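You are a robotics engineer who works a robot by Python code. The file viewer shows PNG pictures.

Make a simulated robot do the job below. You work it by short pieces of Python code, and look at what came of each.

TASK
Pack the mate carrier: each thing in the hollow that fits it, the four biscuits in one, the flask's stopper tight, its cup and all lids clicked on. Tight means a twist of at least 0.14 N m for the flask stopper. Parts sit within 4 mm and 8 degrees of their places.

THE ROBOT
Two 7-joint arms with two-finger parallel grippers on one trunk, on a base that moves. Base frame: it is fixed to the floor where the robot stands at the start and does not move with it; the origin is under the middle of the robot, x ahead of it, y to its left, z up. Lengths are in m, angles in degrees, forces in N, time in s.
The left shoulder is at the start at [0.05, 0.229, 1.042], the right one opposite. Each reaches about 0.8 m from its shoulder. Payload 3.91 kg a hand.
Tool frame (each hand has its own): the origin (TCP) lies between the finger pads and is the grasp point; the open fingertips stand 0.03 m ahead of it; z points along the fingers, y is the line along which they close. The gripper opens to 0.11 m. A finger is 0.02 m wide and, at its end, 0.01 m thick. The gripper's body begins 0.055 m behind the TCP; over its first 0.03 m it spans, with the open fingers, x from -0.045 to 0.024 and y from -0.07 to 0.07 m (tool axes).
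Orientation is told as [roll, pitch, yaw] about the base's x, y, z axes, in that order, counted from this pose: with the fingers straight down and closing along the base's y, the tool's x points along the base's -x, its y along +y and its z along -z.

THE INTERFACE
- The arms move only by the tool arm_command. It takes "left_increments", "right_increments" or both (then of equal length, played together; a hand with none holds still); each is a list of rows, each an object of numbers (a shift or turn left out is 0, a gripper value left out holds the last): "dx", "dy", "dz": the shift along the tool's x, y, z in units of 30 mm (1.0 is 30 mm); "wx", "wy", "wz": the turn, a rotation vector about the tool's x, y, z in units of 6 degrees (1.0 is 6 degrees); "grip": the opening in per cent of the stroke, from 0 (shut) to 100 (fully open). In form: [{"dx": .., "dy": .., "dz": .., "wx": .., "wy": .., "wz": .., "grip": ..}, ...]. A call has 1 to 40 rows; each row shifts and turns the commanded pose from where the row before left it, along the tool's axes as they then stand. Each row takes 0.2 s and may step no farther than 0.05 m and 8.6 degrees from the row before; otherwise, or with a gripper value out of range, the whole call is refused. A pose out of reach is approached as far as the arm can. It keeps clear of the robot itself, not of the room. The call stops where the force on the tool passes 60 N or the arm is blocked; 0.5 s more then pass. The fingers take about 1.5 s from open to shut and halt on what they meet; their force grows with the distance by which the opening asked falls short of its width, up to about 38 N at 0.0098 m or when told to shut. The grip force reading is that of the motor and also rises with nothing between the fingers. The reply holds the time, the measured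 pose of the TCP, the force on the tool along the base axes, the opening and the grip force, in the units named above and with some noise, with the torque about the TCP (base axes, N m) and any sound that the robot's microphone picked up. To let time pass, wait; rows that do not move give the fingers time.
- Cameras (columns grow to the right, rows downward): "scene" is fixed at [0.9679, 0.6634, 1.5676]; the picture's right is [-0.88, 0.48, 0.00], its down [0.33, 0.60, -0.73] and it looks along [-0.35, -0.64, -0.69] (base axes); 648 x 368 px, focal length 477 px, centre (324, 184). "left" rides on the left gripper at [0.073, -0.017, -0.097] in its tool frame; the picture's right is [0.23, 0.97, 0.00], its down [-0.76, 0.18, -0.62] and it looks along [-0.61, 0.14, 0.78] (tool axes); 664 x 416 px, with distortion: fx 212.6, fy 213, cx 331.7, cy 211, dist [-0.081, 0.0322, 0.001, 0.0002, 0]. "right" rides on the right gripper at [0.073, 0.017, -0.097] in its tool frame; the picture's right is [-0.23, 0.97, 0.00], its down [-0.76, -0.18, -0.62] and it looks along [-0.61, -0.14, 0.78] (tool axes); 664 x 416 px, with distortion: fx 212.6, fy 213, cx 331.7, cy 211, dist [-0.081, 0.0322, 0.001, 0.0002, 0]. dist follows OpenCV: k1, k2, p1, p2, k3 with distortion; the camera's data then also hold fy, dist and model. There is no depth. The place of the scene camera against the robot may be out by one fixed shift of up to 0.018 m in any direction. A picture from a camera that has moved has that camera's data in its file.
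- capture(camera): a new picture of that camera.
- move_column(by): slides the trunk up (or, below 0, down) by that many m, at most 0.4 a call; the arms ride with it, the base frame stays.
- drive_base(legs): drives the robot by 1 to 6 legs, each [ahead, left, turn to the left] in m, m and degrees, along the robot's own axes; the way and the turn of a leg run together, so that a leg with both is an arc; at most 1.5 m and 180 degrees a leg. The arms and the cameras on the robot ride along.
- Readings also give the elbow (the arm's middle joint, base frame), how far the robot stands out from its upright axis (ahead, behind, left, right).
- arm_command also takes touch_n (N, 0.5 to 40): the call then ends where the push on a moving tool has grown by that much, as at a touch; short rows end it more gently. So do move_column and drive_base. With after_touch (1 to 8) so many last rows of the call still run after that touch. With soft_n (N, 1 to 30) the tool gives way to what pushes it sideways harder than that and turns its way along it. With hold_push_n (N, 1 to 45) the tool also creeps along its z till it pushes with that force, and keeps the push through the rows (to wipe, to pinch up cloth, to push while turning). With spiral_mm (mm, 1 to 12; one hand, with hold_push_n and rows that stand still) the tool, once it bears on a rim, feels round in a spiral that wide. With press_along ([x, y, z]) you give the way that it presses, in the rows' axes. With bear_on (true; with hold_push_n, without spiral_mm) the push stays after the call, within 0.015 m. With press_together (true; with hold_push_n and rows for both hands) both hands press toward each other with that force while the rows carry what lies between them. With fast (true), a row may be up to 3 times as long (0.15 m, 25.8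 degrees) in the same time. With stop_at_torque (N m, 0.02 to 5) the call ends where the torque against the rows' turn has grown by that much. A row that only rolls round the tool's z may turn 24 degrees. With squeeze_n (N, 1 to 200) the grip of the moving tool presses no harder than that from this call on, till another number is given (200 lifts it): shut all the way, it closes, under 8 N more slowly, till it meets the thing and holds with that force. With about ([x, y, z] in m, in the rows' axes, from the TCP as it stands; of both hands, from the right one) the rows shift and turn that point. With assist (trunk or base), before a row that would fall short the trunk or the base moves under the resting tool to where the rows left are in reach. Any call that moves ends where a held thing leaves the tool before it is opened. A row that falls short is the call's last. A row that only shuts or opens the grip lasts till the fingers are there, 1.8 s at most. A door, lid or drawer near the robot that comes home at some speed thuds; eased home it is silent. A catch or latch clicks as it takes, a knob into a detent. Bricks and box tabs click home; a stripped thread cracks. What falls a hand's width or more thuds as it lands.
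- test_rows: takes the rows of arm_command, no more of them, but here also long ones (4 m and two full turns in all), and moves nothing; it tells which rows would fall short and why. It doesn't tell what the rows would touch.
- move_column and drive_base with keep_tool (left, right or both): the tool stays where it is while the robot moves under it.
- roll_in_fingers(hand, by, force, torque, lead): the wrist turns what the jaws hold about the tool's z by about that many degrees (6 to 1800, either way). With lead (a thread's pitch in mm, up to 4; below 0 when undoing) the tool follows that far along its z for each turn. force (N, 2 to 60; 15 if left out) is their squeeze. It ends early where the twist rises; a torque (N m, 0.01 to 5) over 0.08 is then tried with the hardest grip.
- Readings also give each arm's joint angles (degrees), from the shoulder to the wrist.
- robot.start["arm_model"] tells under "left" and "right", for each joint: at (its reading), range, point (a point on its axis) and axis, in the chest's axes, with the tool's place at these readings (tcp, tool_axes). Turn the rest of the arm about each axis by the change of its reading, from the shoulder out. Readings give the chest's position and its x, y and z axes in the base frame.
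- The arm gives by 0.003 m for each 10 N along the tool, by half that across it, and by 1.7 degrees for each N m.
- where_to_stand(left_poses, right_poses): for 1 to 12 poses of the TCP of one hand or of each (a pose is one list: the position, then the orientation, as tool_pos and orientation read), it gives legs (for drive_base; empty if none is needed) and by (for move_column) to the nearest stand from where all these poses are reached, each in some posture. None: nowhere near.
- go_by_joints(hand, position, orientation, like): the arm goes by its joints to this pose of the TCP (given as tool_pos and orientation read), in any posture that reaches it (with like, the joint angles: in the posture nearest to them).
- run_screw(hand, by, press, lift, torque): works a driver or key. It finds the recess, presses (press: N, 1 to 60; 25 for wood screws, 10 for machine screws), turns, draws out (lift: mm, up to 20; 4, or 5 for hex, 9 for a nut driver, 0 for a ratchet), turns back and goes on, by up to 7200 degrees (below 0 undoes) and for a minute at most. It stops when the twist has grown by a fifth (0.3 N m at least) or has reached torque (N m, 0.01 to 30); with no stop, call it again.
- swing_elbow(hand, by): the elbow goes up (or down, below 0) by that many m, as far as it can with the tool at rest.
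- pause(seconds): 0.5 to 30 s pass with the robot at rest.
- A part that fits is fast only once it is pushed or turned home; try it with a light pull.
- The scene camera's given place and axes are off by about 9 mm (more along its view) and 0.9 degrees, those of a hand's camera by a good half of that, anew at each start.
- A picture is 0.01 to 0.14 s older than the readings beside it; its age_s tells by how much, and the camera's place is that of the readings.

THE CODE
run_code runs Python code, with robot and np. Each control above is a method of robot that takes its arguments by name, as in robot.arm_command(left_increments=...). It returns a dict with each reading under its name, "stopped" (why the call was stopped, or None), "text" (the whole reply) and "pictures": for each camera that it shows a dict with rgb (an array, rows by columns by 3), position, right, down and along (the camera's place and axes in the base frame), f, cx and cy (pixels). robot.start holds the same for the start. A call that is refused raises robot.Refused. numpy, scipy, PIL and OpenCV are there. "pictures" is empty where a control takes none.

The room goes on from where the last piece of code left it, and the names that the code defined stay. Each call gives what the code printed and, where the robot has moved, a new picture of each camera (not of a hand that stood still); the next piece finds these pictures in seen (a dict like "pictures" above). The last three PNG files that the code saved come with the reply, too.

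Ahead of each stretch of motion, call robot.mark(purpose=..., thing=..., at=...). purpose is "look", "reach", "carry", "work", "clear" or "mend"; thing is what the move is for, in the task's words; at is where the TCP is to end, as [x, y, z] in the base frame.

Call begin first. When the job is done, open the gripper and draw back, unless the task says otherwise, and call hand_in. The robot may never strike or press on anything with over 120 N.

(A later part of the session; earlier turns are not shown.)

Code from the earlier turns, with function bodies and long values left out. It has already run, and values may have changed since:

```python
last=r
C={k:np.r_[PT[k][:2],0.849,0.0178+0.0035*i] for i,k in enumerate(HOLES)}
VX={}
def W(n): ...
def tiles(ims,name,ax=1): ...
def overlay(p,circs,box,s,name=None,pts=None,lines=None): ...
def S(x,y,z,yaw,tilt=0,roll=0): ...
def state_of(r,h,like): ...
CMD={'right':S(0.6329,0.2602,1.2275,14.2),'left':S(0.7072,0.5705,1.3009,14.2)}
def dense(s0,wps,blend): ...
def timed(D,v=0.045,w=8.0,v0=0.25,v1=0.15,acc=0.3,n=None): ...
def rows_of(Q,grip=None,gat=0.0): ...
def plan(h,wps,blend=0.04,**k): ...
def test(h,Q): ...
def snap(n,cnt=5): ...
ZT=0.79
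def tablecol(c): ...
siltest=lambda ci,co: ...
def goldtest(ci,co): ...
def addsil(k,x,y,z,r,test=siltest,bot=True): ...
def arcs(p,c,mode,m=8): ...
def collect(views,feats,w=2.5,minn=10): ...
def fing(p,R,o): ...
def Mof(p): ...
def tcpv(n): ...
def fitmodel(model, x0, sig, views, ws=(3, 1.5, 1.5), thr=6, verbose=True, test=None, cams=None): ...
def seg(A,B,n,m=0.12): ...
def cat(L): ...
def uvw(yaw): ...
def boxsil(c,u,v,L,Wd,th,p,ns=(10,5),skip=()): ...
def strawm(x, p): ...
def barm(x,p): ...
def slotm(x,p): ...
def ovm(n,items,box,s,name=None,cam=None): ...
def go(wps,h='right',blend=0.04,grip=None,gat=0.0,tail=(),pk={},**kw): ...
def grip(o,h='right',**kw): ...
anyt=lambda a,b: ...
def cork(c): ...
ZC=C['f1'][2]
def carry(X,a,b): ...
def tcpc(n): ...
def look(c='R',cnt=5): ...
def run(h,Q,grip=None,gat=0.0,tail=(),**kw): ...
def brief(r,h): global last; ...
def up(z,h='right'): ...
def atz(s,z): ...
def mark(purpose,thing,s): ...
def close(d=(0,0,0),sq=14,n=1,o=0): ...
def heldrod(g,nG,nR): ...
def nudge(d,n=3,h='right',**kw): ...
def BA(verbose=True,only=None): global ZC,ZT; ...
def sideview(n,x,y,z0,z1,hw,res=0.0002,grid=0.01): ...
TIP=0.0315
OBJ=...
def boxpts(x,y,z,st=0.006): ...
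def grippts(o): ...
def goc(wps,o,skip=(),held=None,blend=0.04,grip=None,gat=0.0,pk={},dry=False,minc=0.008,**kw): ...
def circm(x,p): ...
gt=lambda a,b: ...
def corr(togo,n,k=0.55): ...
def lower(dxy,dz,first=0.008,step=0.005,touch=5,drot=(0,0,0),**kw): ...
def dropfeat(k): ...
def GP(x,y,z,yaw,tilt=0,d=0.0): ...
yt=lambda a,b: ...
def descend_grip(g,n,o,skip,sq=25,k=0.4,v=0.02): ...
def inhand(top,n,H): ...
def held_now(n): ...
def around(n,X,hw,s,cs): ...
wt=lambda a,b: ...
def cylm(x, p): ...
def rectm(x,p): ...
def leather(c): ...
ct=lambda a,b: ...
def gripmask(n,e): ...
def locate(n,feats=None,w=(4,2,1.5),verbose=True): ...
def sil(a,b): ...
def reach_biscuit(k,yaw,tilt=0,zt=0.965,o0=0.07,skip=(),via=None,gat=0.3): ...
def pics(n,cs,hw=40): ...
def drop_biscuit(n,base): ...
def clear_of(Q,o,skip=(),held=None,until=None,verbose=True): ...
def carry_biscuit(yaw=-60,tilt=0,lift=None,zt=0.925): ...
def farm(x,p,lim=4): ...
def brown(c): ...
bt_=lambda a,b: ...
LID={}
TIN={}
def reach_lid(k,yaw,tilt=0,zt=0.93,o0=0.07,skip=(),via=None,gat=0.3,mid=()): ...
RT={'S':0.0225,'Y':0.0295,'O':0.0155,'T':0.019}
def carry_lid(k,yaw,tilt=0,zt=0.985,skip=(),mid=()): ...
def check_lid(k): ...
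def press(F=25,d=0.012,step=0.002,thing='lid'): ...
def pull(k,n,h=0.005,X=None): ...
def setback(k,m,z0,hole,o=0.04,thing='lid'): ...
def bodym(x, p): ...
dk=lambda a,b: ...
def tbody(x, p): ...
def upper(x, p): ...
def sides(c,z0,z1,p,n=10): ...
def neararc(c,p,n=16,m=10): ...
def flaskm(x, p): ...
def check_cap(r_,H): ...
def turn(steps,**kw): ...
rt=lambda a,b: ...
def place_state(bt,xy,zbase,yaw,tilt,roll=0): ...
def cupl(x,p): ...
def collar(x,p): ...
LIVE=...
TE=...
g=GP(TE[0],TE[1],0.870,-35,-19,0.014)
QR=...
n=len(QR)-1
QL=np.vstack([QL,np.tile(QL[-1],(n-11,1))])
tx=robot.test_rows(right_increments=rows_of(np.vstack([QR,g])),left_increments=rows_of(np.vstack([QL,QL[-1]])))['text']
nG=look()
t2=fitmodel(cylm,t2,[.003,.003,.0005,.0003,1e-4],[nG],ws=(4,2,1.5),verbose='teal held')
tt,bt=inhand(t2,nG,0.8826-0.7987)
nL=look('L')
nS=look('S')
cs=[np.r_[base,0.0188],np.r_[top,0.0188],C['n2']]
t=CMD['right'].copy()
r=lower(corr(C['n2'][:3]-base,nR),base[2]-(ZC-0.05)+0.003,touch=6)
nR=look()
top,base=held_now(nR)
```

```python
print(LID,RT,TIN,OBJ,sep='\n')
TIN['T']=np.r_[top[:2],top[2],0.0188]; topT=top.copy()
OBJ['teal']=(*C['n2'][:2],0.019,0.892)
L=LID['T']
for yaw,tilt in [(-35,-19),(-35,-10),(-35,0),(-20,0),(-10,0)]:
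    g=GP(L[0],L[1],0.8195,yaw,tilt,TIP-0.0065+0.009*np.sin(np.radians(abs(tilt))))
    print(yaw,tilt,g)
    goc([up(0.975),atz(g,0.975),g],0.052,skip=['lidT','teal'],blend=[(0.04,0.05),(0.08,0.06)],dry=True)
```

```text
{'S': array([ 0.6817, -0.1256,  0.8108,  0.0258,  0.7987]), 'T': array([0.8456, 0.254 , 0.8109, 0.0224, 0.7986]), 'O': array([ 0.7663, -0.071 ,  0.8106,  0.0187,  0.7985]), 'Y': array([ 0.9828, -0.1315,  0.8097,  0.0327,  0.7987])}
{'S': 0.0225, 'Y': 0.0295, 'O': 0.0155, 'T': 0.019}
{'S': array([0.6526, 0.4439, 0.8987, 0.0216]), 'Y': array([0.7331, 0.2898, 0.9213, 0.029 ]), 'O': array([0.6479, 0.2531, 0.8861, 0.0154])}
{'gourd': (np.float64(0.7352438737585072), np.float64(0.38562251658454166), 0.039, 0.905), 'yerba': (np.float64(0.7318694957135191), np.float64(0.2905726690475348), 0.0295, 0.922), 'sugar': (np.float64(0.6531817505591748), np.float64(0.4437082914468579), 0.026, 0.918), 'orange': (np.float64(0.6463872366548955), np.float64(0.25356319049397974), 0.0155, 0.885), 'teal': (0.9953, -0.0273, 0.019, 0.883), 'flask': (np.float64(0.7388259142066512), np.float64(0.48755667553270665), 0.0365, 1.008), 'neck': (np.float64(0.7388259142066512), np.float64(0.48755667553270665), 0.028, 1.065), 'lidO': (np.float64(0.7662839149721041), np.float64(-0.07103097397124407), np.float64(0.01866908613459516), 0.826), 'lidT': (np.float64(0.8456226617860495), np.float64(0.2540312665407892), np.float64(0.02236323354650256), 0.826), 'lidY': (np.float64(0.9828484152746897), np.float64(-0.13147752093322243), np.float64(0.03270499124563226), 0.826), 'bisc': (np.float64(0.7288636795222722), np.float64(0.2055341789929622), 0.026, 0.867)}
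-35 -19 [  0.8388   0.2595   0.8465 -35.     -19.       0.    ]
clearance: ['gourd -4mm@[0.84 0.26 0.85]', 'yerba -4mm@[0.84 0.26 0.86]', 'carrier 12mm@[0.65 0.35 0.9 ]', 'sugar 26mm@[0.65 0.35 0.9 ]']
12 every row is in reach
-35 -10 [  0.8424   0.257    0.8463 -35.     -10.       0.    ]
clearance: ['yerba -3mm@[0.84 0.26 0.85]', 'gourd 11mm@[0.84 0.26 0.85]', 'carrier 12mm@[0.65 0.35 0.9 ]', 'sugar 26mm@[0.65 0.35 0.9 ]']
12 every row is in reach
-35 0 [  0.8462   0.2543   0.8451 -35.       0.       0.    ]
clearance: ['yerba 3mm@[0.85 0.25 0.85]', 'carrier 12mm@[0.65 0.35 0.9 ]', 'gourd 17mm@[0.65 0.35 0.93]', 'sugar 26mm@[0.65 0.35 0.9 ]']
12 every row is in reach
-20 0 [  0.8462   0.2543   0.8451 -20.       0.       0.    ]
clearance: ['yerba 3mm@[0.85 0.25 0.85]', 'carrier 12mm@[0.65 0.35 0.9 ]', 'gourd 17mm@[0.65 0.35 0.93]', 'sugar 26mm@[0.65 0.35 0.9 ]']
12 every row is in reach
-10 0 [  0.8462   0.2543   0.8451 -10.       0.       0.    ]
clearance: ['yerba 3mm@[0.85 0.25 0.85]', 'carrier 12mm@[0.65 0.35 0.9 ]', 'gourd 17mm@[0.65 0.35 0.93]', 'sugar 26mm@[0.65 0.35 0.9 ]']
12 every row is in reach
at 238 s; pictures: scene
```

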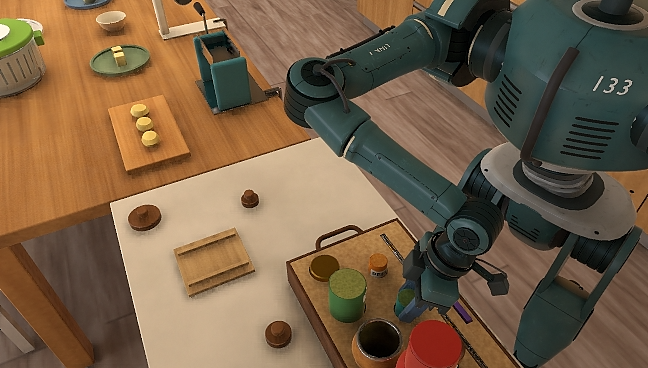

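```python
for yaw,tilt in [(-35,5),(-35,8),(-50,0),(-60,0),(-70,0),(-80,0),(-90,0),(10,0),(20,0),(30,0),(40,0)]:
    g=GP(L[0],L[1],0.8195,yaw,tilt,TIP-0.0065+0.009*np.sin(np.radians(abs(tilt))))
    print(yaw,tilt,g)
    clear_of(np.array([atz(g,0.975),g]),0.045,['lidT'])
    goc([up(0.975),atz(g,0.975),g],0.052,skip=['lidT','teal'],blend=[(0.04,0.05),(0.08,0.06)],dry=True)
```

```text
-35 5 [  0.8481   0.253    0.8458 -35.       5.       0.    ]
clearance: ['yerba 14mm@[0.85 0.25 0.85]', 'carrier 31mm@[0.85 0.25 0.89]', 'gourd 47mm@[0.85 0.25 0.85]', 'bisc 52mm@[0.85 0.25 0.85]']
clearance: ['carrier 12mm@[0.65 0.35 0.9 ]', 'yerba 14mm@[0.85 0.25 0.85]', 'gourd 17mm@[0.65 0.35 0.93]', 'sugar 26mm@[0.65 0.35 0.9 ]']
12 every row is in reach
-35 8 [  0.8492   0.2522   0.8461 -35.       8.       0.    ]
clearance: ['yerba 20mm@[0.85 0.25 0.85]', 'carrier 32mm@[0.85 0.25 0.89]', 'gourd 55mm@[0.85 0.25 0.85]', 'bisc 55mm@[0.85 0.25 0.85]']
clearance: ['carrier 12mm@[0.65 0.35 0.9 ]', 'gourd 17mm@[0.65 0.35 0.93]', 'yerba 20mm@[0.85 0.25 0.85]', 'sugar 26mm@[0.65 0.35 0.9 ]']
12 every row is in reach
-50 0 [  0.8462   0.2543   0.8451 -50.       0.       0.    ]
clearance: ['carrier 24mm@[0.85 0.25 0.85]', 'yerba 25mm@[0.85 0.25 0.85]', 'gourd 39mm@[0.85 0.25 0.85]', 'bisc 43mm@[0.85 0.25 0.85]']
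clearance: ['carrier 12mm@[0.65 0.35 0.9 ]', 'gourd 17mm@[0.65 0.35 0.93]', 'yerba 20mm@[0.78 0.29 0.97]', 'sugar 26mm@[0.65 0.35 0.9 ]']
12 every row is in reach
-60 0 [  0.8462   0.2543   0.8451 -60.       0.       0.    ]
clearance: ['yerba 21mm@[0.85 0.25 0.85]', 'carrier 21mm@[0.85 0.25 0.85]', 'gourd 39mm@[0.85 0.25 0.85]', 'bisc 45mm@[0.85 0.25 0.85]']
clearance: ['carrier 12mm@[0.65 0.35 0.9 ]', 'gourd 17mm@[0.65 0.35 0.93]', 'yerba 20mm@[0.78 0.29 0.97]', 'sugar 26mm@[0.65 0.35 0.9 ]']
12 every row is in reach
-70 0 [  0.8462   0.2543   0.8451 -70.       0.       0.    ]
clearance: ['yerba 12mm@[0.85 0.25 0.85]', 'carrier 20mm@[0.85 0.25 0.85]', 'gourd 45mm@[0.85 0.25 0.85]', 'bisc 45mm@[0.85 0.25 0.85]']
clearance: ['carrier 12mm@[0.65 0.35 0.9 ]', 'yerba 12mm@[0.85 0.25 0.85]', 'gourd 17mm@[0.65 0.35 0.93]', 'sugar 26mm@[0.65 0.35 0.9 ]']
12 every row is in reach
-80 0 [  0.8462   0.2543   0.8451 -80.       0.       0.    ]
clearance: ['yerba 10mm@[0.85 0.25 0.85]', 'carrier 20mm@[0.85 0.25 0.85]', 'bisc 43mm@[0.85 0.25 0.85]', 'gourd 55mm@[0.85 0.25 0.85]']
clearance: ['yerba 10mm@[0.85 0.25 0.85]', 'carrier 12mm@[0.65 0.35 0.9 ]', 'gourd 17mm@[0.65 0.35 0.93]', 'sugar 26mm@[0.65 0.35 0.9 ]']
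13 every row is in reach
-90 0 [  0.8462   0.2543   0.8451 -90.       0.       0.    ]
clearance: ['yerba 13mm@[0.85 0.25 0.85]', 'carrier 21mm@[0.85 0.25 0.85]', 'bisc 43mm@[0.85 0.25 0.85]', 'gourd 64mm@[0.85 0.25 0.85]']
clearance: ['carrier 12mm@[0.65 0.35 0.9 ]', 'yerba 13mm@[0.85 0.25 0.85]', 'gourd 17mm@[0.65 0.35 0.93]', 'sugar 26mm@[0.65 0.35 0.9 ]']
14 every row is in reach
10 0 [ 0.8462  0.2543  0.8451 10.      0.      0.    ]
clearance: ['yerba 3mm@[0.85 0.25 0.85]', 'carrier 41mm@[0.85 0.25 0.89]', 'gourd 54mm@[0.85 0.25 0.85]', 'bisc 58mm@[0.85 0.25 0.85]']
clearance: ['yerba 3mm@[0.85 0.25 0.85]', 'carrier 12mm@[0.65 0.35 0.9 ]', 'gourd 17mm@[0.65 0.35 0.93]', 'sugar 26mm@[0.65 0.35 0.9 ]']
13 every row is in reach
20 0 [ 0.8462  0.2543  0.8451 20.      0.      0.    ]
clearance: ['yerba 3mm@[0.85 0.25 0.85]', 'carrier 35mm@[0.85 0.25 0.89]', 'gourd 55mm@[0.85 0.25 0.85]', 'bisc 58mm@[0.85 0.25 0.85]']
clearance: ['yerba 3mm@[0.85 0.25 0.85]', 'carrier 12mm@[0.65 0.35 0.9 ]', 'gourd 17mm@[0.65 0.35 0.93]', 'sugar 26mm@[0.65 0.35 0.9 ]']
14 every row is in reach
30 0 [ 0.8462  0.2543  0.8451 30.      0.      0.    ]
clearance: ['yerba 14mm@[0.85 0.25 0.85]', 'carrier 30mm@[0.85 0.25 0.89]', 'bisc 58mm@[0.85 0.25 0.85]', 'gourd 60mm@[0.85 0.25 0.85]']
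clearance: ['carrier 12mm@[0.65 0.35 0.9 ]', 'yerba 14mm@[0.85 0.25 0.85]', 'gourd 17mm@[0.65 0.35 0.92]', 'sugar 26mm@[0.65 0.35 0.9 ]']
15 every row is in reach
40 0 [ 0.8462  0.2543  0.8451 40.      0.      0.    ]
clearance: ['yerba 10mm@[0.85 0.25 0.85]', 'carrier 26mm@[0.85 0.25 0.85]', 'bisc 58mm@[0.85 0.25 0.85]', 'gourd 63mm@[0.85 0.25 0.85]']
clearance: ['yerba 10mm@[0.85 0.25 0.85]', 'carrier 12mm@[0.65 0.35 0.9 ]', 'gourd 17mm@[0.65 0.35 0.92]', 'sugar 26mm@[0.65 0.35 0.9 ]']
16 every row is in reach
at 238 s; pictures: scene
```

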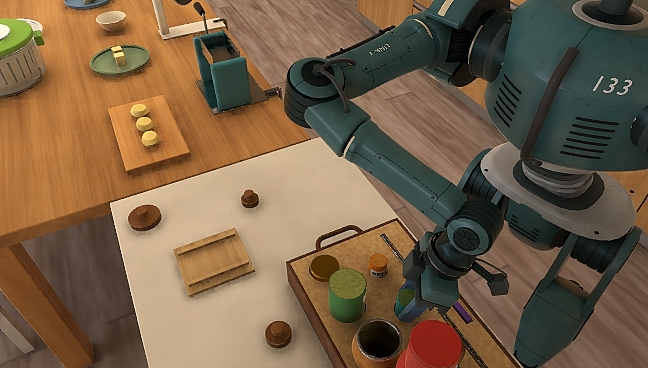

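```python
s=S(0.649,0.344,0.925,-52,0); clear_of(np.array([atz(s,0.985),s]),0.04,['teal']); print(test('right',plan('right',[up(0.97),atz(s,0.97),s])))
mark('clear','mint tin',up(0.97)); grip(0.052)
nT=look(); locate(nT)
try:
    b=fitmodel(lambda x,p:farm(x,p,10), np.r_[topT[:2],0.891,0.0188],[.003,.003,.001,.0003],[nT],verbose='tinT'); print(b)
except Exception as e: print(e)
tt,bt=reach_lid('T',-52,0,zt=0.985,o0=0.052,skip=['teal'],gat=0.45); dropfeat('lidT'); print(tt,bt)
```

```text
clearance: ['gourd 25mm@[0.65 0.34 0.92]', 'carrier 37mm@[0.65 0.34 0.92]', 'sugar 45mm@[0.65 0.34 0.92]', 'flask 50mm@[0.65 0.34 0.92]']
every row is in reach
right t 238.1 | pos [0.6455 0.3461 0.8958] [-35.2 -19.    0. ] dev mm [-1.1 -0.9 -0. ] F [0.9, -0.1, 0.4] T [-0.02, 0.02, 0.04] open 0.0516 gf 0.1 
   elbow [0.6964, 0.1121, 1.1597] q [89.6, 9.0, -107.1, 107.7, -105.4, 90.3, -29.8] chest z 1.1693
   >> left_mean force: [-0.08, -0.02, -0.04]
   >> right_mean force: [0.03, 0.27, 0.28]
R85 tcp by cam [0.6452 0.3473 0.8957] vs cmd [-1.4  0.4 -0.1]
R85 located [0.6446 0.3474 0.8955] [-0.4 -0.3 -0.3  0.7  0.4 -1.3] rect:38/0.17
tinT [0.6488 0.3445 0.8903 0.0185] sd [0.0009 0.0008 0.0008 0.0002] R85:38/0.39
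[0.6488 0.3445 0.8903 0.0185]
clearance: ['carrier 12mm@[0.65 0.35 0.9 ]', 'lidT 14mm@[0.85 0.25 0.87]', 'gourd 17mm@[0.65 0.35 0.9 ]', 'sugar 26mm@[0.65 0.35 0.9 ]']
right t 240.7 | pos [0.8453 0.2538 0.871 ] [-52.   0.   0.] dev mm [-0.9 -0.5 -0.1] F [0.1, 0.3, -0.3] T [0.04, 0.0, -0.03] open 0.0403 gf 0.1 
   elbow [0.687, 0.0043, 1.127] q [81.9, 28.6, -97.0, 75.1, -94.1, 77.6, -66.5] chest z 1.1693
R86 tcp by cam [0.8445 0.2532 0.8702] vs cmd [-1.8 -1.2 -0.9]
R86 located [0.8442 0.2537 0.8714] [-0.1  0.3 -1.3  0.   0.5 -1.3] rect:36/0.09 lidT:24/0.22
lid [0.8453 0.2541 0.8109 0.0222 0.7986] sd [0.0001 0.0001 0.0003 0.0001 0.0001] R86:58/0.21
shift [-0.0003  0.      0.0001 -0.0001 -0.    ]
clearance: ['carrier 25mm@[0.85 0.25 0.87]', 'yerba 29mm@[0.85 0.25 0.84]', 'gourd 38mm@[0.85 0.25 0.84]', 'bisc 43mm@[0.85 0.25 0.84]']
right t 242.4 | pos [0.8441 0.2535 0.8449] [-51.9   0.2  -0.2] dev mm [-2.5 -1.  -0. ] F [-0.3, 0.4, -0.8] T [0.0, 0.02, -0.01] open 0.0202 gf 37.8 
   elbow [0.6862, 0.0121, 1.1134] q [79.4, 27.7, -97.8, 73.2, -95.5, 75.0, -67.1] chest z 1.1693
   >> left_mean force: [-0.17, -0.22, -0.02]
   >> right_mean force: [0.1, 0.18, -0.02]
R87 tcp by cam [0.8437 0.2534 0.8459] vs cmd [-2.9 -1.1  0.9]
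R87 located [0.8443 0.2537 0.8454] [ 0.5 -0.2  0.4  0.6  1.2 -0.5] rect:27/0.20
held [0.8447 0.2536 0.8111 0.0222 0.7984] sd [0.0002 0.0003 0.0006 0.0001 0.0008] R87:25/0.13
in hand top [-0.4  0.2 34.3] base [-0.5  0.2 46.3]
[-0.0004  0.0002  0.0343] [-0.0005  0.0002  0.0463]
at 242 s; pictures: scene, right, a.png
```

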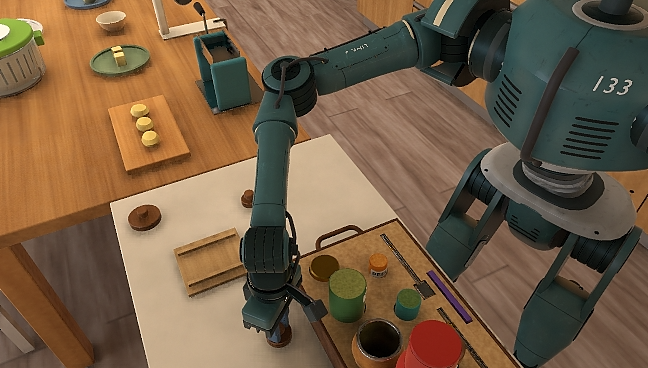

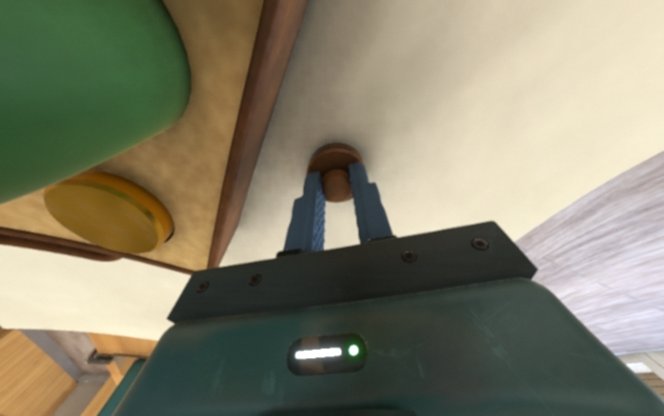

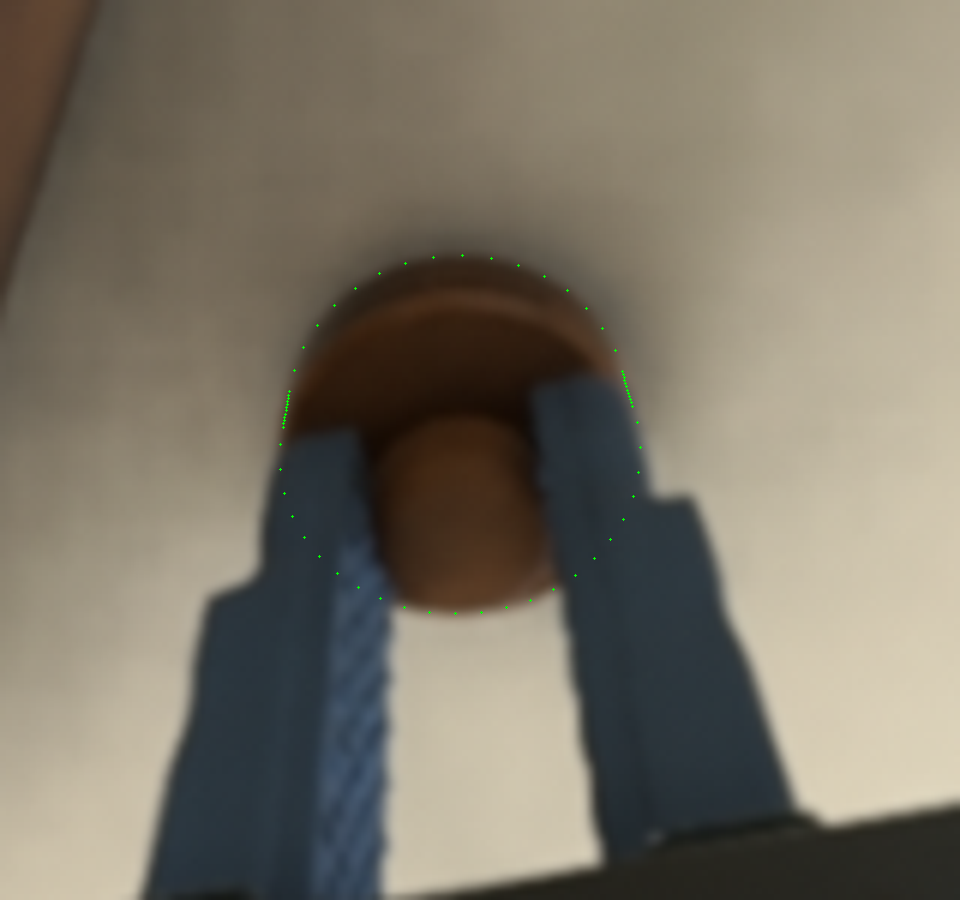

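```python
nS=look('S'); nL=look('L'); VX[nL]=VX['L30']; locate(nL)
print(nS,nL)
x0=np.r_[0.6488,0.3445,0.8903,0.0186]
for vs in ([nT],[nS],[nL],[nT,nS],[nT,nS,nL]):
    try: b=fitmodel(lambda x,p:farm(x,p,10), x0,[.003,.003,.0007,.0003],vs,verbose='tinT')
    except Exception as e: print(vs,e)
cs=[x0,np.r_[x0[:2],ZC,0.0186]]
tiles([around(nS,x0[:3],28,14,cs),around(nL,x0[:3],28,14,cs)],'a.png')
```

```text
L32 located [0.598  0.6962 0.9876] [-0.9  1.7  0.1 -3.4  0.2  0.3] rect:58/0.09 lidO:14/0.24 lidO_b:21/0.26
S34 L32
tinT [0.6491 0.3442 0.8901 0.0184] sd [0.0007 0.0006 0.0006 0.0002] R85:38/0.38
tinT [0.6483 0.3443 0.8903 0.0187] sd [0.0005 0.0004 0.0007 0.0002] S34:36/0.42
tinT [0.6446 0.3397 0.8909 0.0187] sd [0.0005 0.0016 0.0006 0.0003] L32:40/0.53
tinT [0.6485 0.3446 0.8904 0.0186] sd [0.0002 0.0002 0.0002 0.0001] R85:38/0.44 S34:38/0.49
tinT [0.6485 0.3446 0.8904 0.0187] sd [0.0002 0.0002 0.0002 0.0001] R85:38/0.44 S34:38/0.49 L32:24/0.33
at 242 s; pictures: a.png
```

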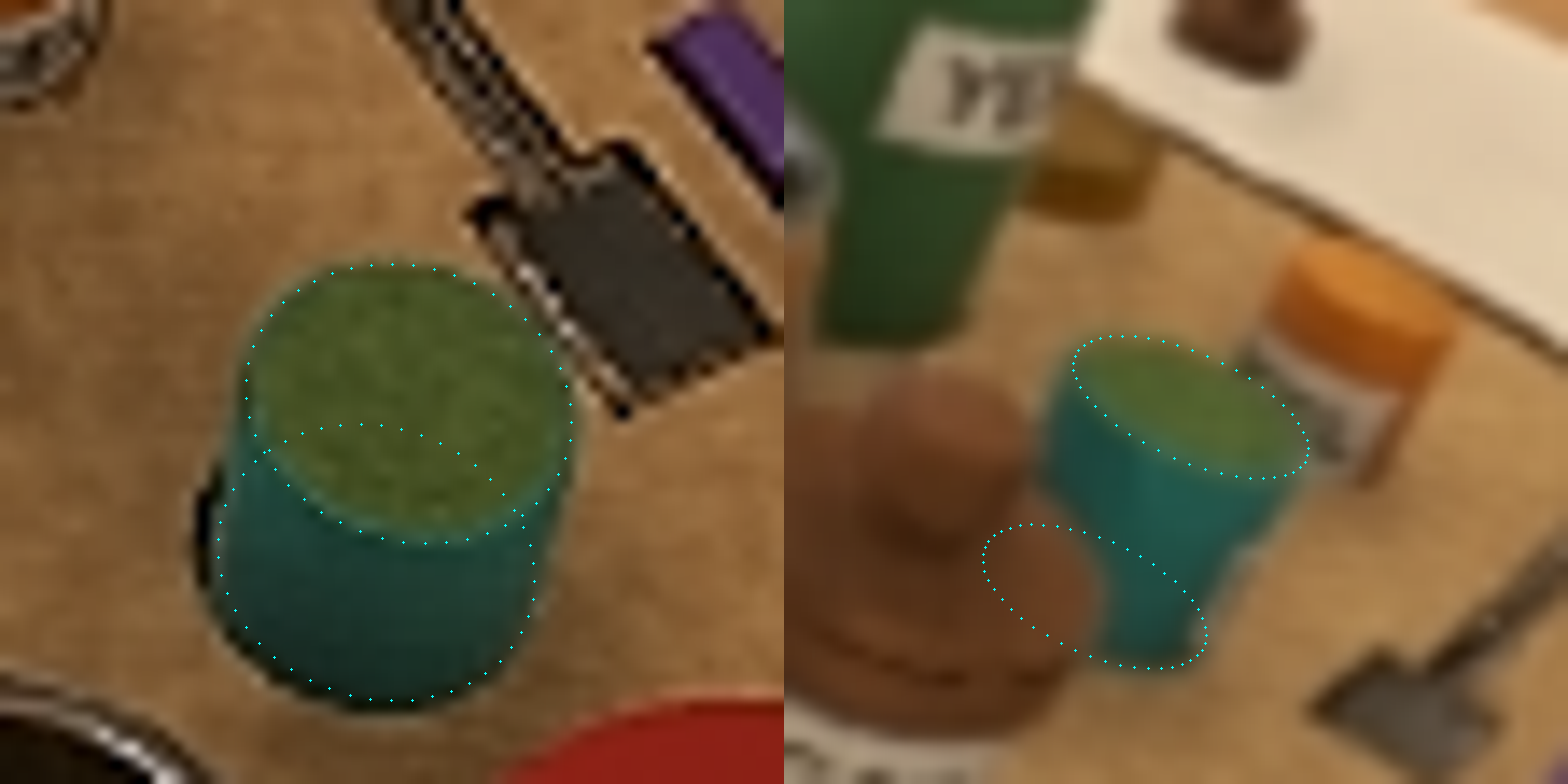

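```python
TIN['T']=np.r_[0.6485,0.3446,0.8904,0.0187]
VX_L12,VX_L14=VX['L12'],VX['L14']; VX['L12']=VX['L32'].copy(); VX['L14']=VX['L32'].copy()
nR,top,base=carry_lid('T',-52,0,zt=1.0,skip=['teal'])
```

```text
clearance: ['yerba 28mm@[0.78 0.28 1.  ]', 'carrier 33mm@[0.85 0.25 0.85]', 'gourd 34mm@[0.65 0.35 0.95]', 'bisc 48mm@[0.85 0.25 0.85]']
right t 245.0 | pos [0.6474 0.3428 0.9443] [-51.9   0.2  -0.2] dev mm [-1.2 -2.3 -1. ] F [-0.1, -0.2, 0.4] T [-0.01, -0.01, 0.02] open 0.0201 gf 37.9 
   elbow [0.6985, 0.0475, 1.1673] q [90.9, 20.8, -96.7, 109.8, -91.5, 83.6, -24.8] chest z 1.1663
R88 tcp by cam [0.6476 0.3426 0.945 ] vs cmd [-1.  -2.5 -0.3]
R88 located [0.6469 0.3426 0.9454] [-0.6  0.1 -0.4  0.2 -0.1 -1.7] rect:41/0.09
top [0.6474 0.3424 0.9111] base [0.6474 0.3424 0.8991] tin [0.6485 0.3446 0.8904 0.0187] lean [-0.1094  0.0657]
L33 located [0.5978 0.6964 0.9878] [-0.7  1.9 -0.  -3.2 -0.4  0.1] rect:57/0.10 lidY_b:11/0.31
at 245 s; pictures: scene, right, a.png, b.png
```

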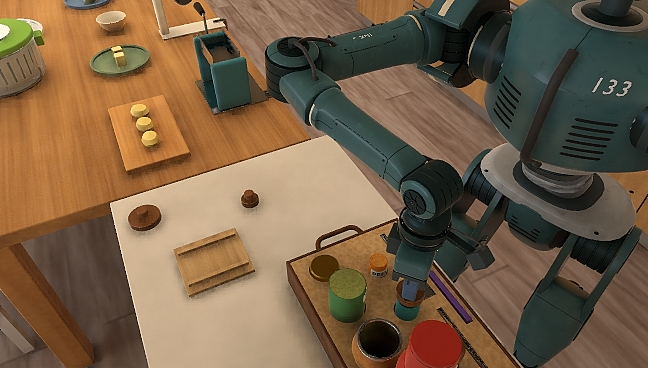

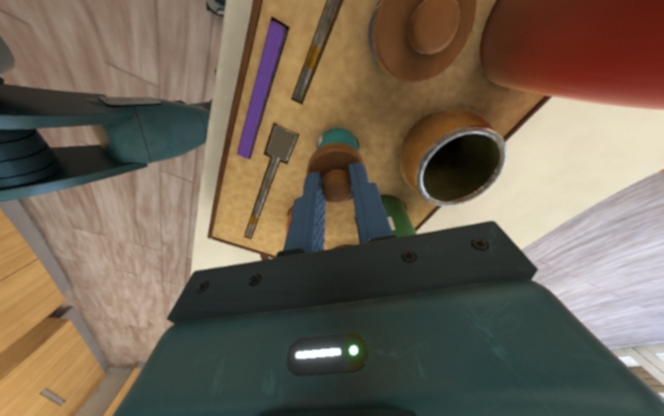

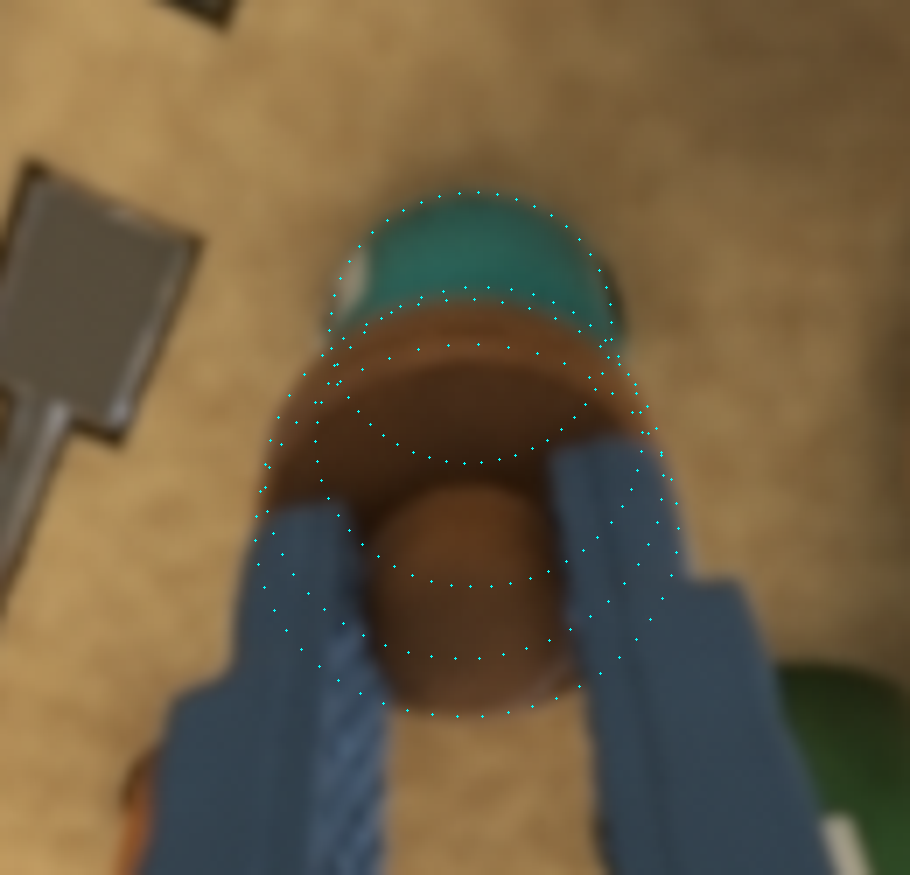

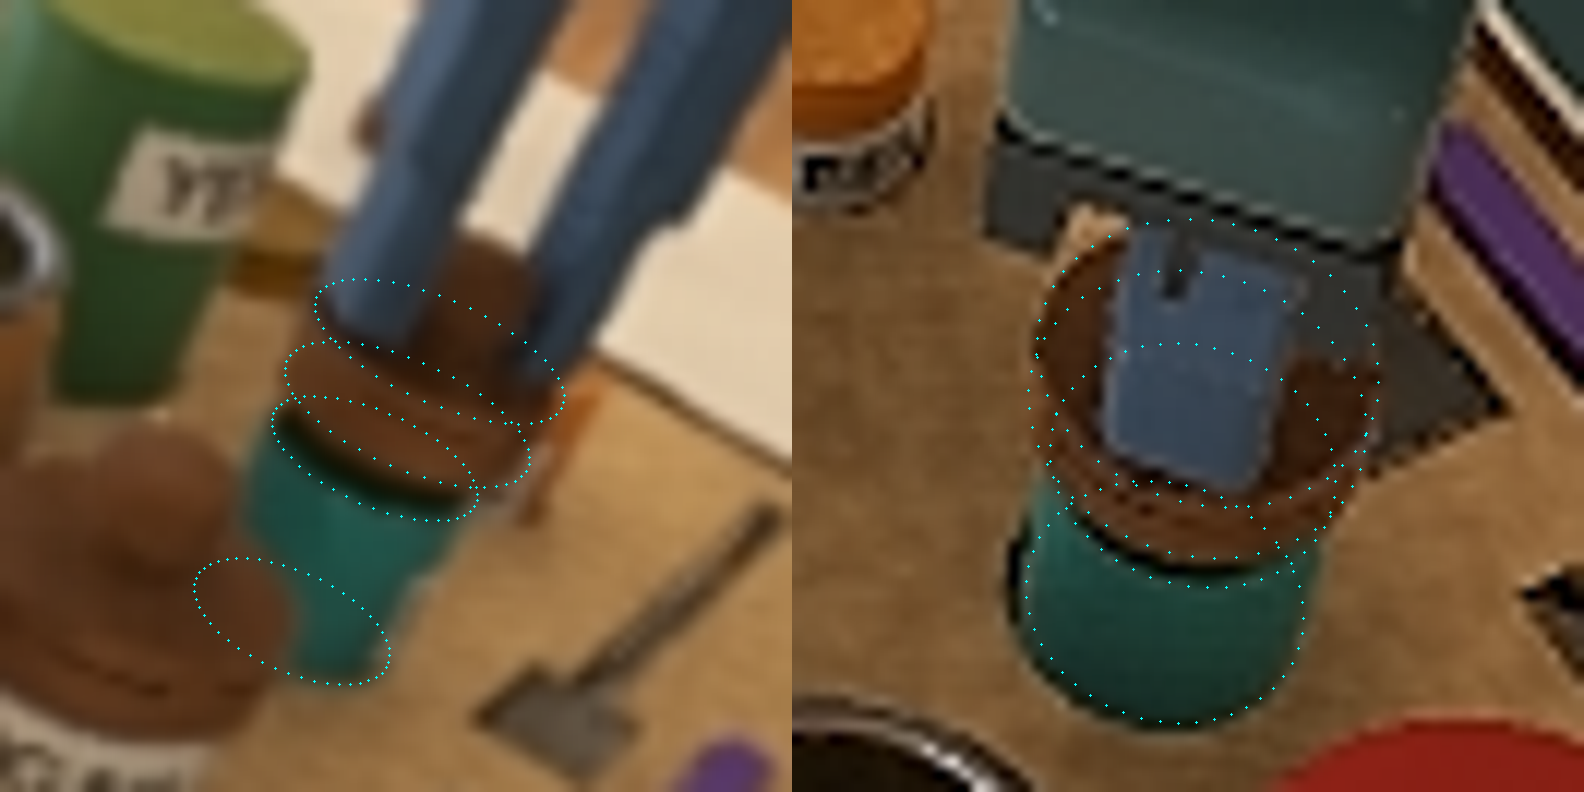

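```python
k='T'
r=lower(corr(TIN[k][:3]-base,nR)+[0.0003,0],base[2]-TIN[k][2]+0.012,first=0.007,step=0.003,touch=5); nR,top,base=check_lid(k)
```

```text
to go [ 1.1  2.2 -8.7] corr [0.4 1. ]
right t 247.0 | pos [0.6488 0.346  0.9304] [-51.9   0.1  -0.2] dev mm [-0.5 -0.1  5.7] F [0.0, -0.7, 1.8] T [-0.03, -0.02, 0.04] open 0.0201 gf 37.9 
   elbow [0.6967, 0.0529, 1.1609] q [89.3, 20.1, -97.9, 108.8, -93.3, 82.4, -25.0] chest z 1.1662
   >> stopped in row 7 (right hand): the force on the tool changed by as much as was asked; the commanded pose now lies on the row's line, as far along as the tool got
R89 tcp by cam [0.6483 0.3461 0.9311] vs cmd [-1.   0.   0.7]
R89 located [0.6483 0.3462 0.9304] [-0.1 -0.4  0.5  0.7  0.7 -1.7] rect:38/0.09
top [0.6487 0.346  0.8961] base [0.6487 0.346  0.8841] tin [0.6485 0.3446 0.8904 0.0187] lean [-0.1065  0.0499]
L34 located [0.5978 0.6961 0.9876] [-0.7  1.9 -0.  -3.3 -0.4  0.3] rect:55/0.15 lidY_b:11/0.31
at 247 s; pictures: scene, right, a.png, b.png
```

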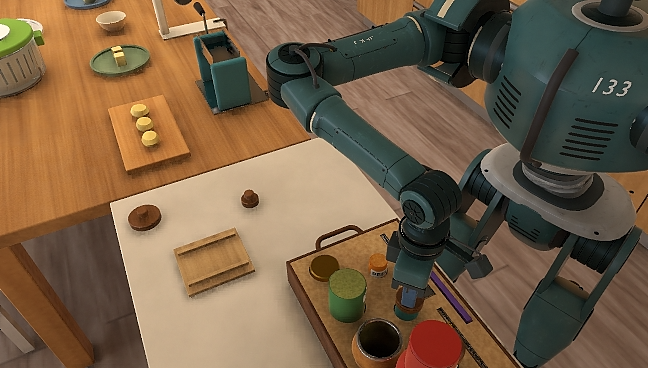

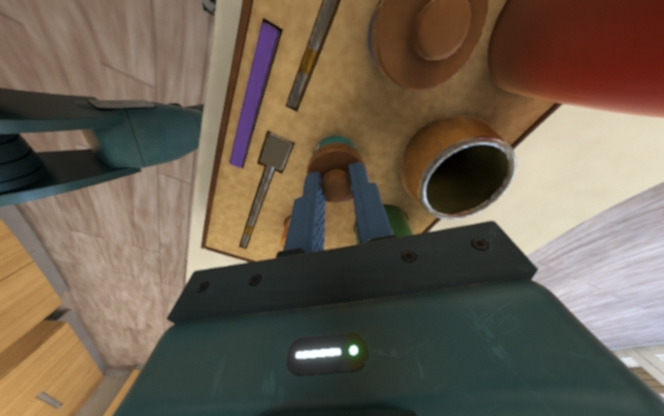

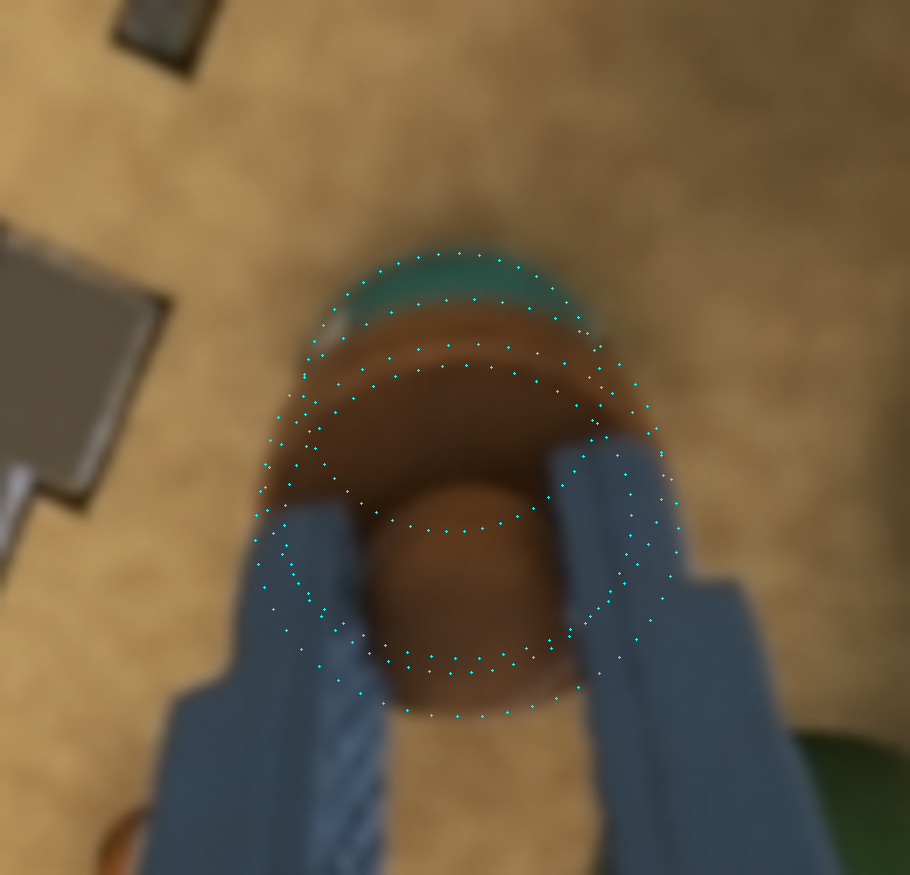

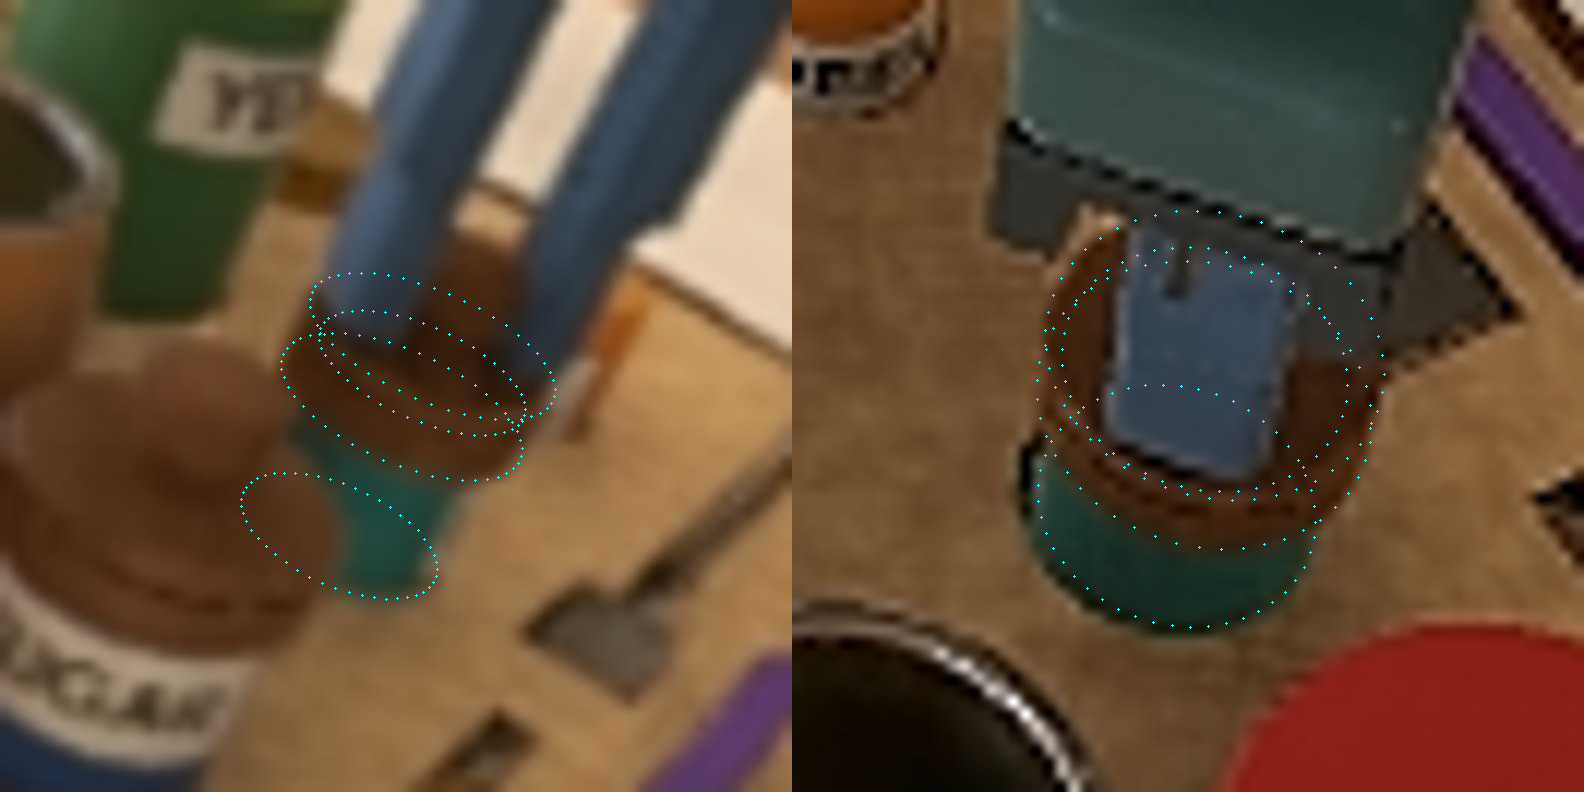

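```python
r=press(); nR=look(); locate(nR); top,base=held_now(nR); print(base, TIN[k][2]-base[2])
```

```text
right t 248.6 | pos [0.6481 0.3458 0.9273] [-51.8   0.2  -0.6] dev mm [-1.2 -0.3  8.9] F [-0.3, -1.8, 23.6] T [-0.12, 0.02, -0.01] open 0.0202 gf 37.9 
   elbow [0.6962, 0.0504, 1.1578] q [88.9, 20.3, -98.2, 108.9, -94.2, 81.9, -25.0] chest z 1.167
   >> heard: snap
R90 tcp by cam [0.6487 0.3459 0.9268] vs cmd [-0.7 -0.1  8.4]
R90 located [0.6484 0.3458 0.9276] [-0.5  0.5 -0.6 -0.3  1.4 -2.7] rect:38/0.24
[0.6492 0.346  0.8813] 0.009142940106502184
at 249 s; pictures: scene, right
```

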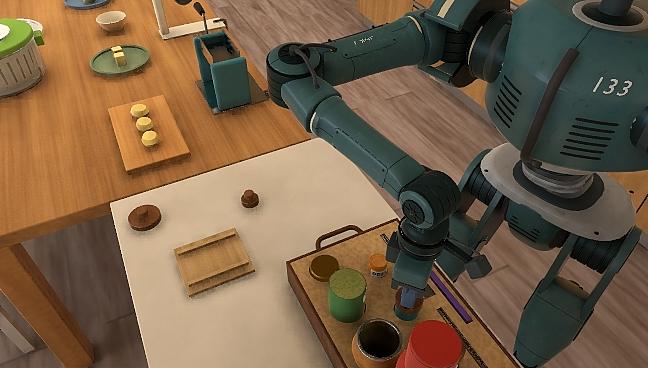

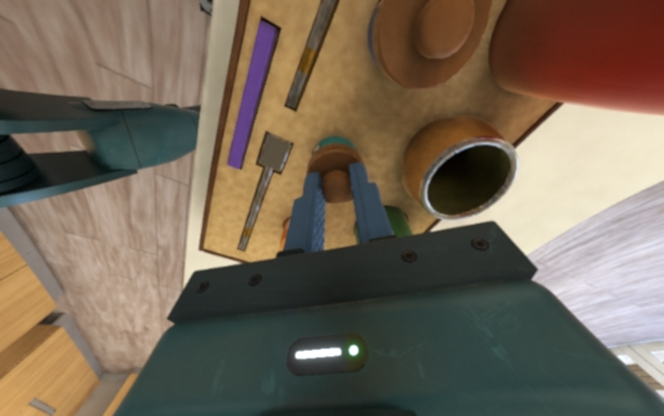

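```python
z0,m=pull(k,nR)
```

```text
right t 249.7 | pos [0.6478 0.3435 0.9319] [-52.    0.1  -0.1] dev mm [-1.5 -2.6 -1.7] F [0.7, 1.0, 0.1] T [-0.01, -0.03, 0.0] open 0.0201 gf 38.3 
   elbow [0.6982, 0.0481, 1.161] q [89.4, 20.5, -97.7, 109.1, -93.2, 82.6, -25.1] chest z 1.166
   >> left_mean force: [-0.05, 0.18, 0.03]
   >> right_mean force: [0.39, -0.01, -0.41]
R91 tcp by cam [0.6481 0.3446 0.9316] vs cmd [-1.2 -1.5 -1.9]
R91 located [0.6483 0.3442 0.9316] [ 0.   0.2  0.3 -0.9 -0.  -1.3] rect:40/0.10
hand rose mm 3.9847081703147103
at 250 s; pictures: scene, right, a.png
```

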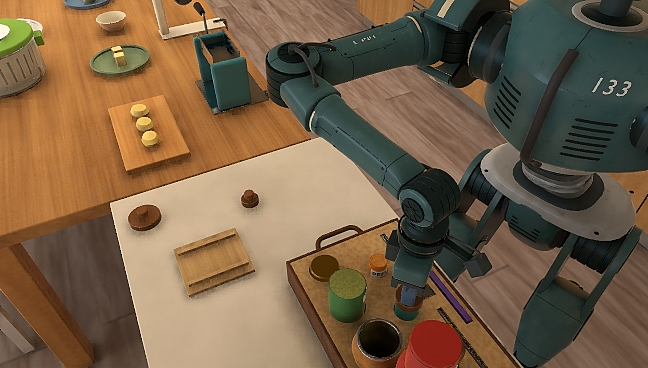

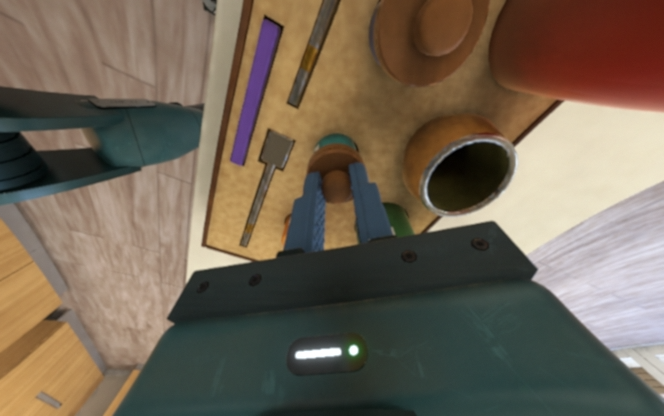

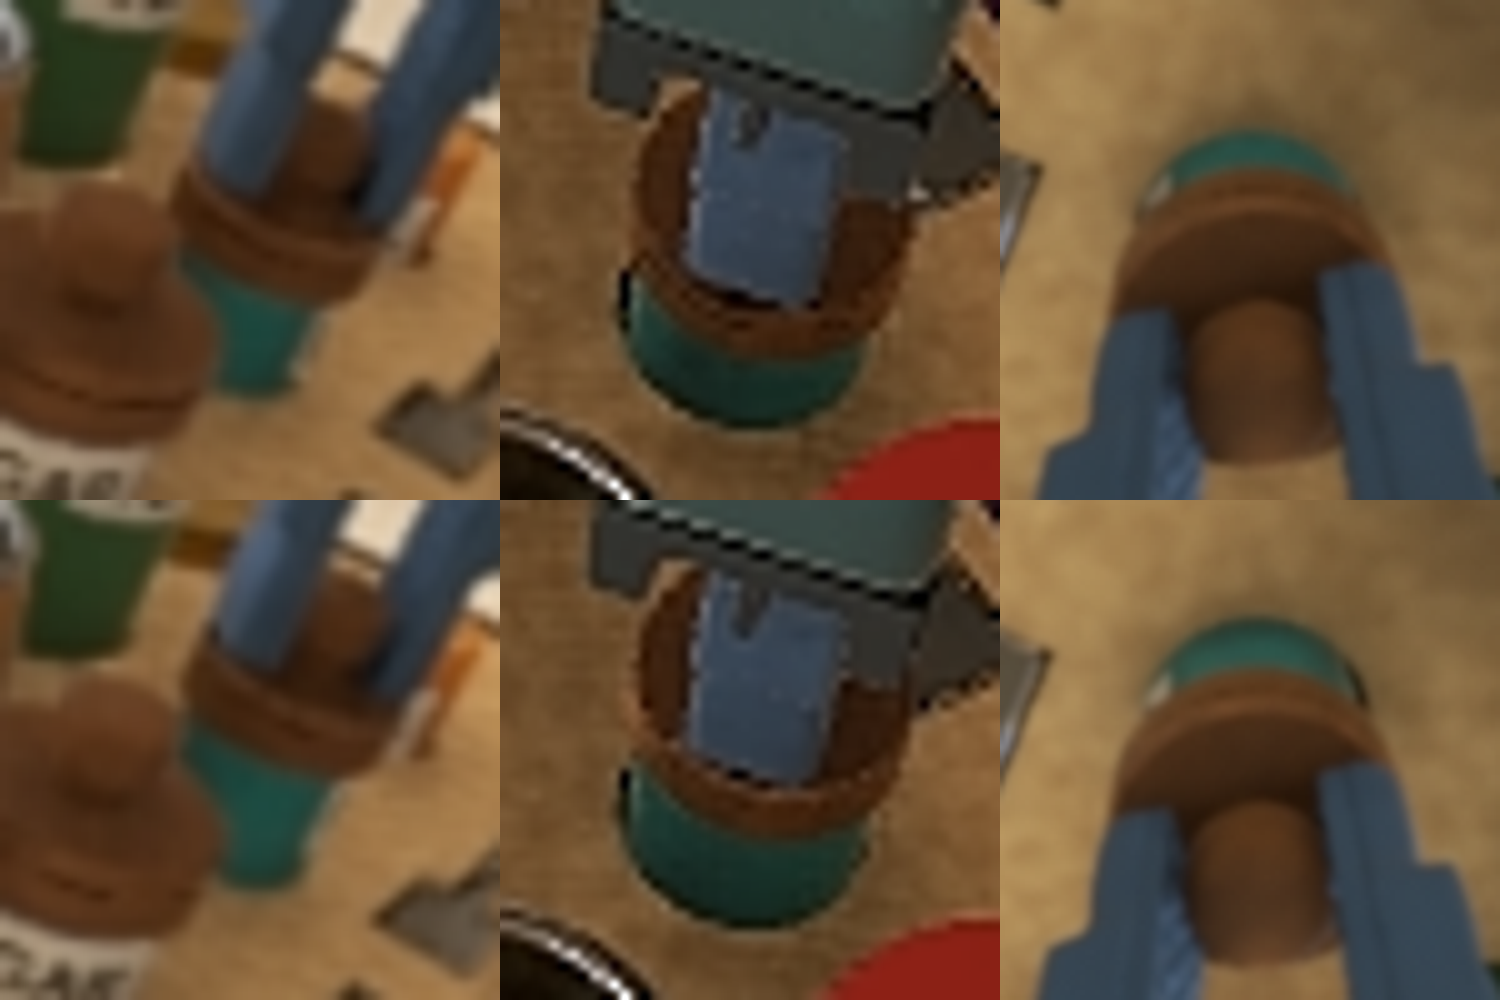

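```python
OBJ['teal']=(0.649,0.3445,0.023,0.911)
L=LID['O']
for yaw,tilt in [(-52,0),(-45,0)]:
    g=GP(L[0],L[1],0.8195,yaw,tilt,TIP-0.0065)
    goc([up(0.965),atz(g,0.93),g],0.04,skip=['lidO','teal'],blend=[(0.04,0.05),(0.08,0.06)],dry=True)
    s=S(0.648,0.253,0.92,yaw,tilt); clear_of(np.array([atz(s,0.985),s]),0.04,['orange']); print(test('right',plan('right',[up(0.97),atz(s,0.97),s])))
nS=look('S'); nL=look('L'); VX[nL]=VX['L32']; locate(nL)
for vs in (['S34'],['L32'],['S34','L32']):
    b=fitmodel(lambda x,p:farm(x,p,10), TIN['O'],[.003,.003,.0007,.0003],vs,verbose='tinO')
cs=[b,np.r_[b[:2],ZC,0.0154]]
tiles([around('S34',b[:3],22,16,cs),around('L32',b[:3],22,16,cs)],'a.png'); print(C['n1'])
```

```text
clearance: ['yerba 6mm@[0.67 0.26 0.96]', 'gourd 25mm@[0.65 0.34 0.94]', 'orange 40mm@[0.68 0.25 0.96]', 'sugar 48mm@[0.65 0.34 0.94]']
15 every row is in reach
clearance: ['yerba 25mm@[0.65 0.25 0.92]', 'carrier 32mm@[0.65 0.25 0.92]', 'teal 42mm@[0.65 0.25 0.92]', 'bisc 56mm@[0.65 0.25 0.92]']
every row is in reach
clearance: ['yerba 6mm@[0.67 0.26 0.96]', 'gourd 25mm@[0.65 0.34 0.94]', 'orange 40mm@[0.68 0.25 0.96]', 'sugar 48mm@[0.65 0.34 0.94]']
15 every row is in reach
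clearance: ['yerba 25mm@[0.65 0.25 0.92]', 'carrier 32mm@[0.65 0.25 0.92]', 'teal 38mm@[0.65 0.25 0.92]', 'bisc 59mm@[0.65 0.25 0.92]']
every row is in reach
L37 located [0.598  0.6961 0.9878] [-0.6  1.4 -0.1 -1.6 -0.3  0.6] rect:55/0.16 lidY_b:11/0.31
tinO [0.6474 0.2538 0.8861 0.0155] sd [0.0005 0.0005 0.0007 0.0002] S34:40/0.28
tinO [0.651  0.2516 0.8865 0.0156] sd [0.0008 0.0017 0.0006 0.0003] L32:34/0.53
tinO [0.6481 0.2546 0.8872 0.0156] sd [0.0003 0.0004 0.0003 0.0002] S34:40/0.28 L32:35/0.57
[0.6464 0.2536 0.8565 0.0172]
at 250 s; pictures: scene, a.png
```

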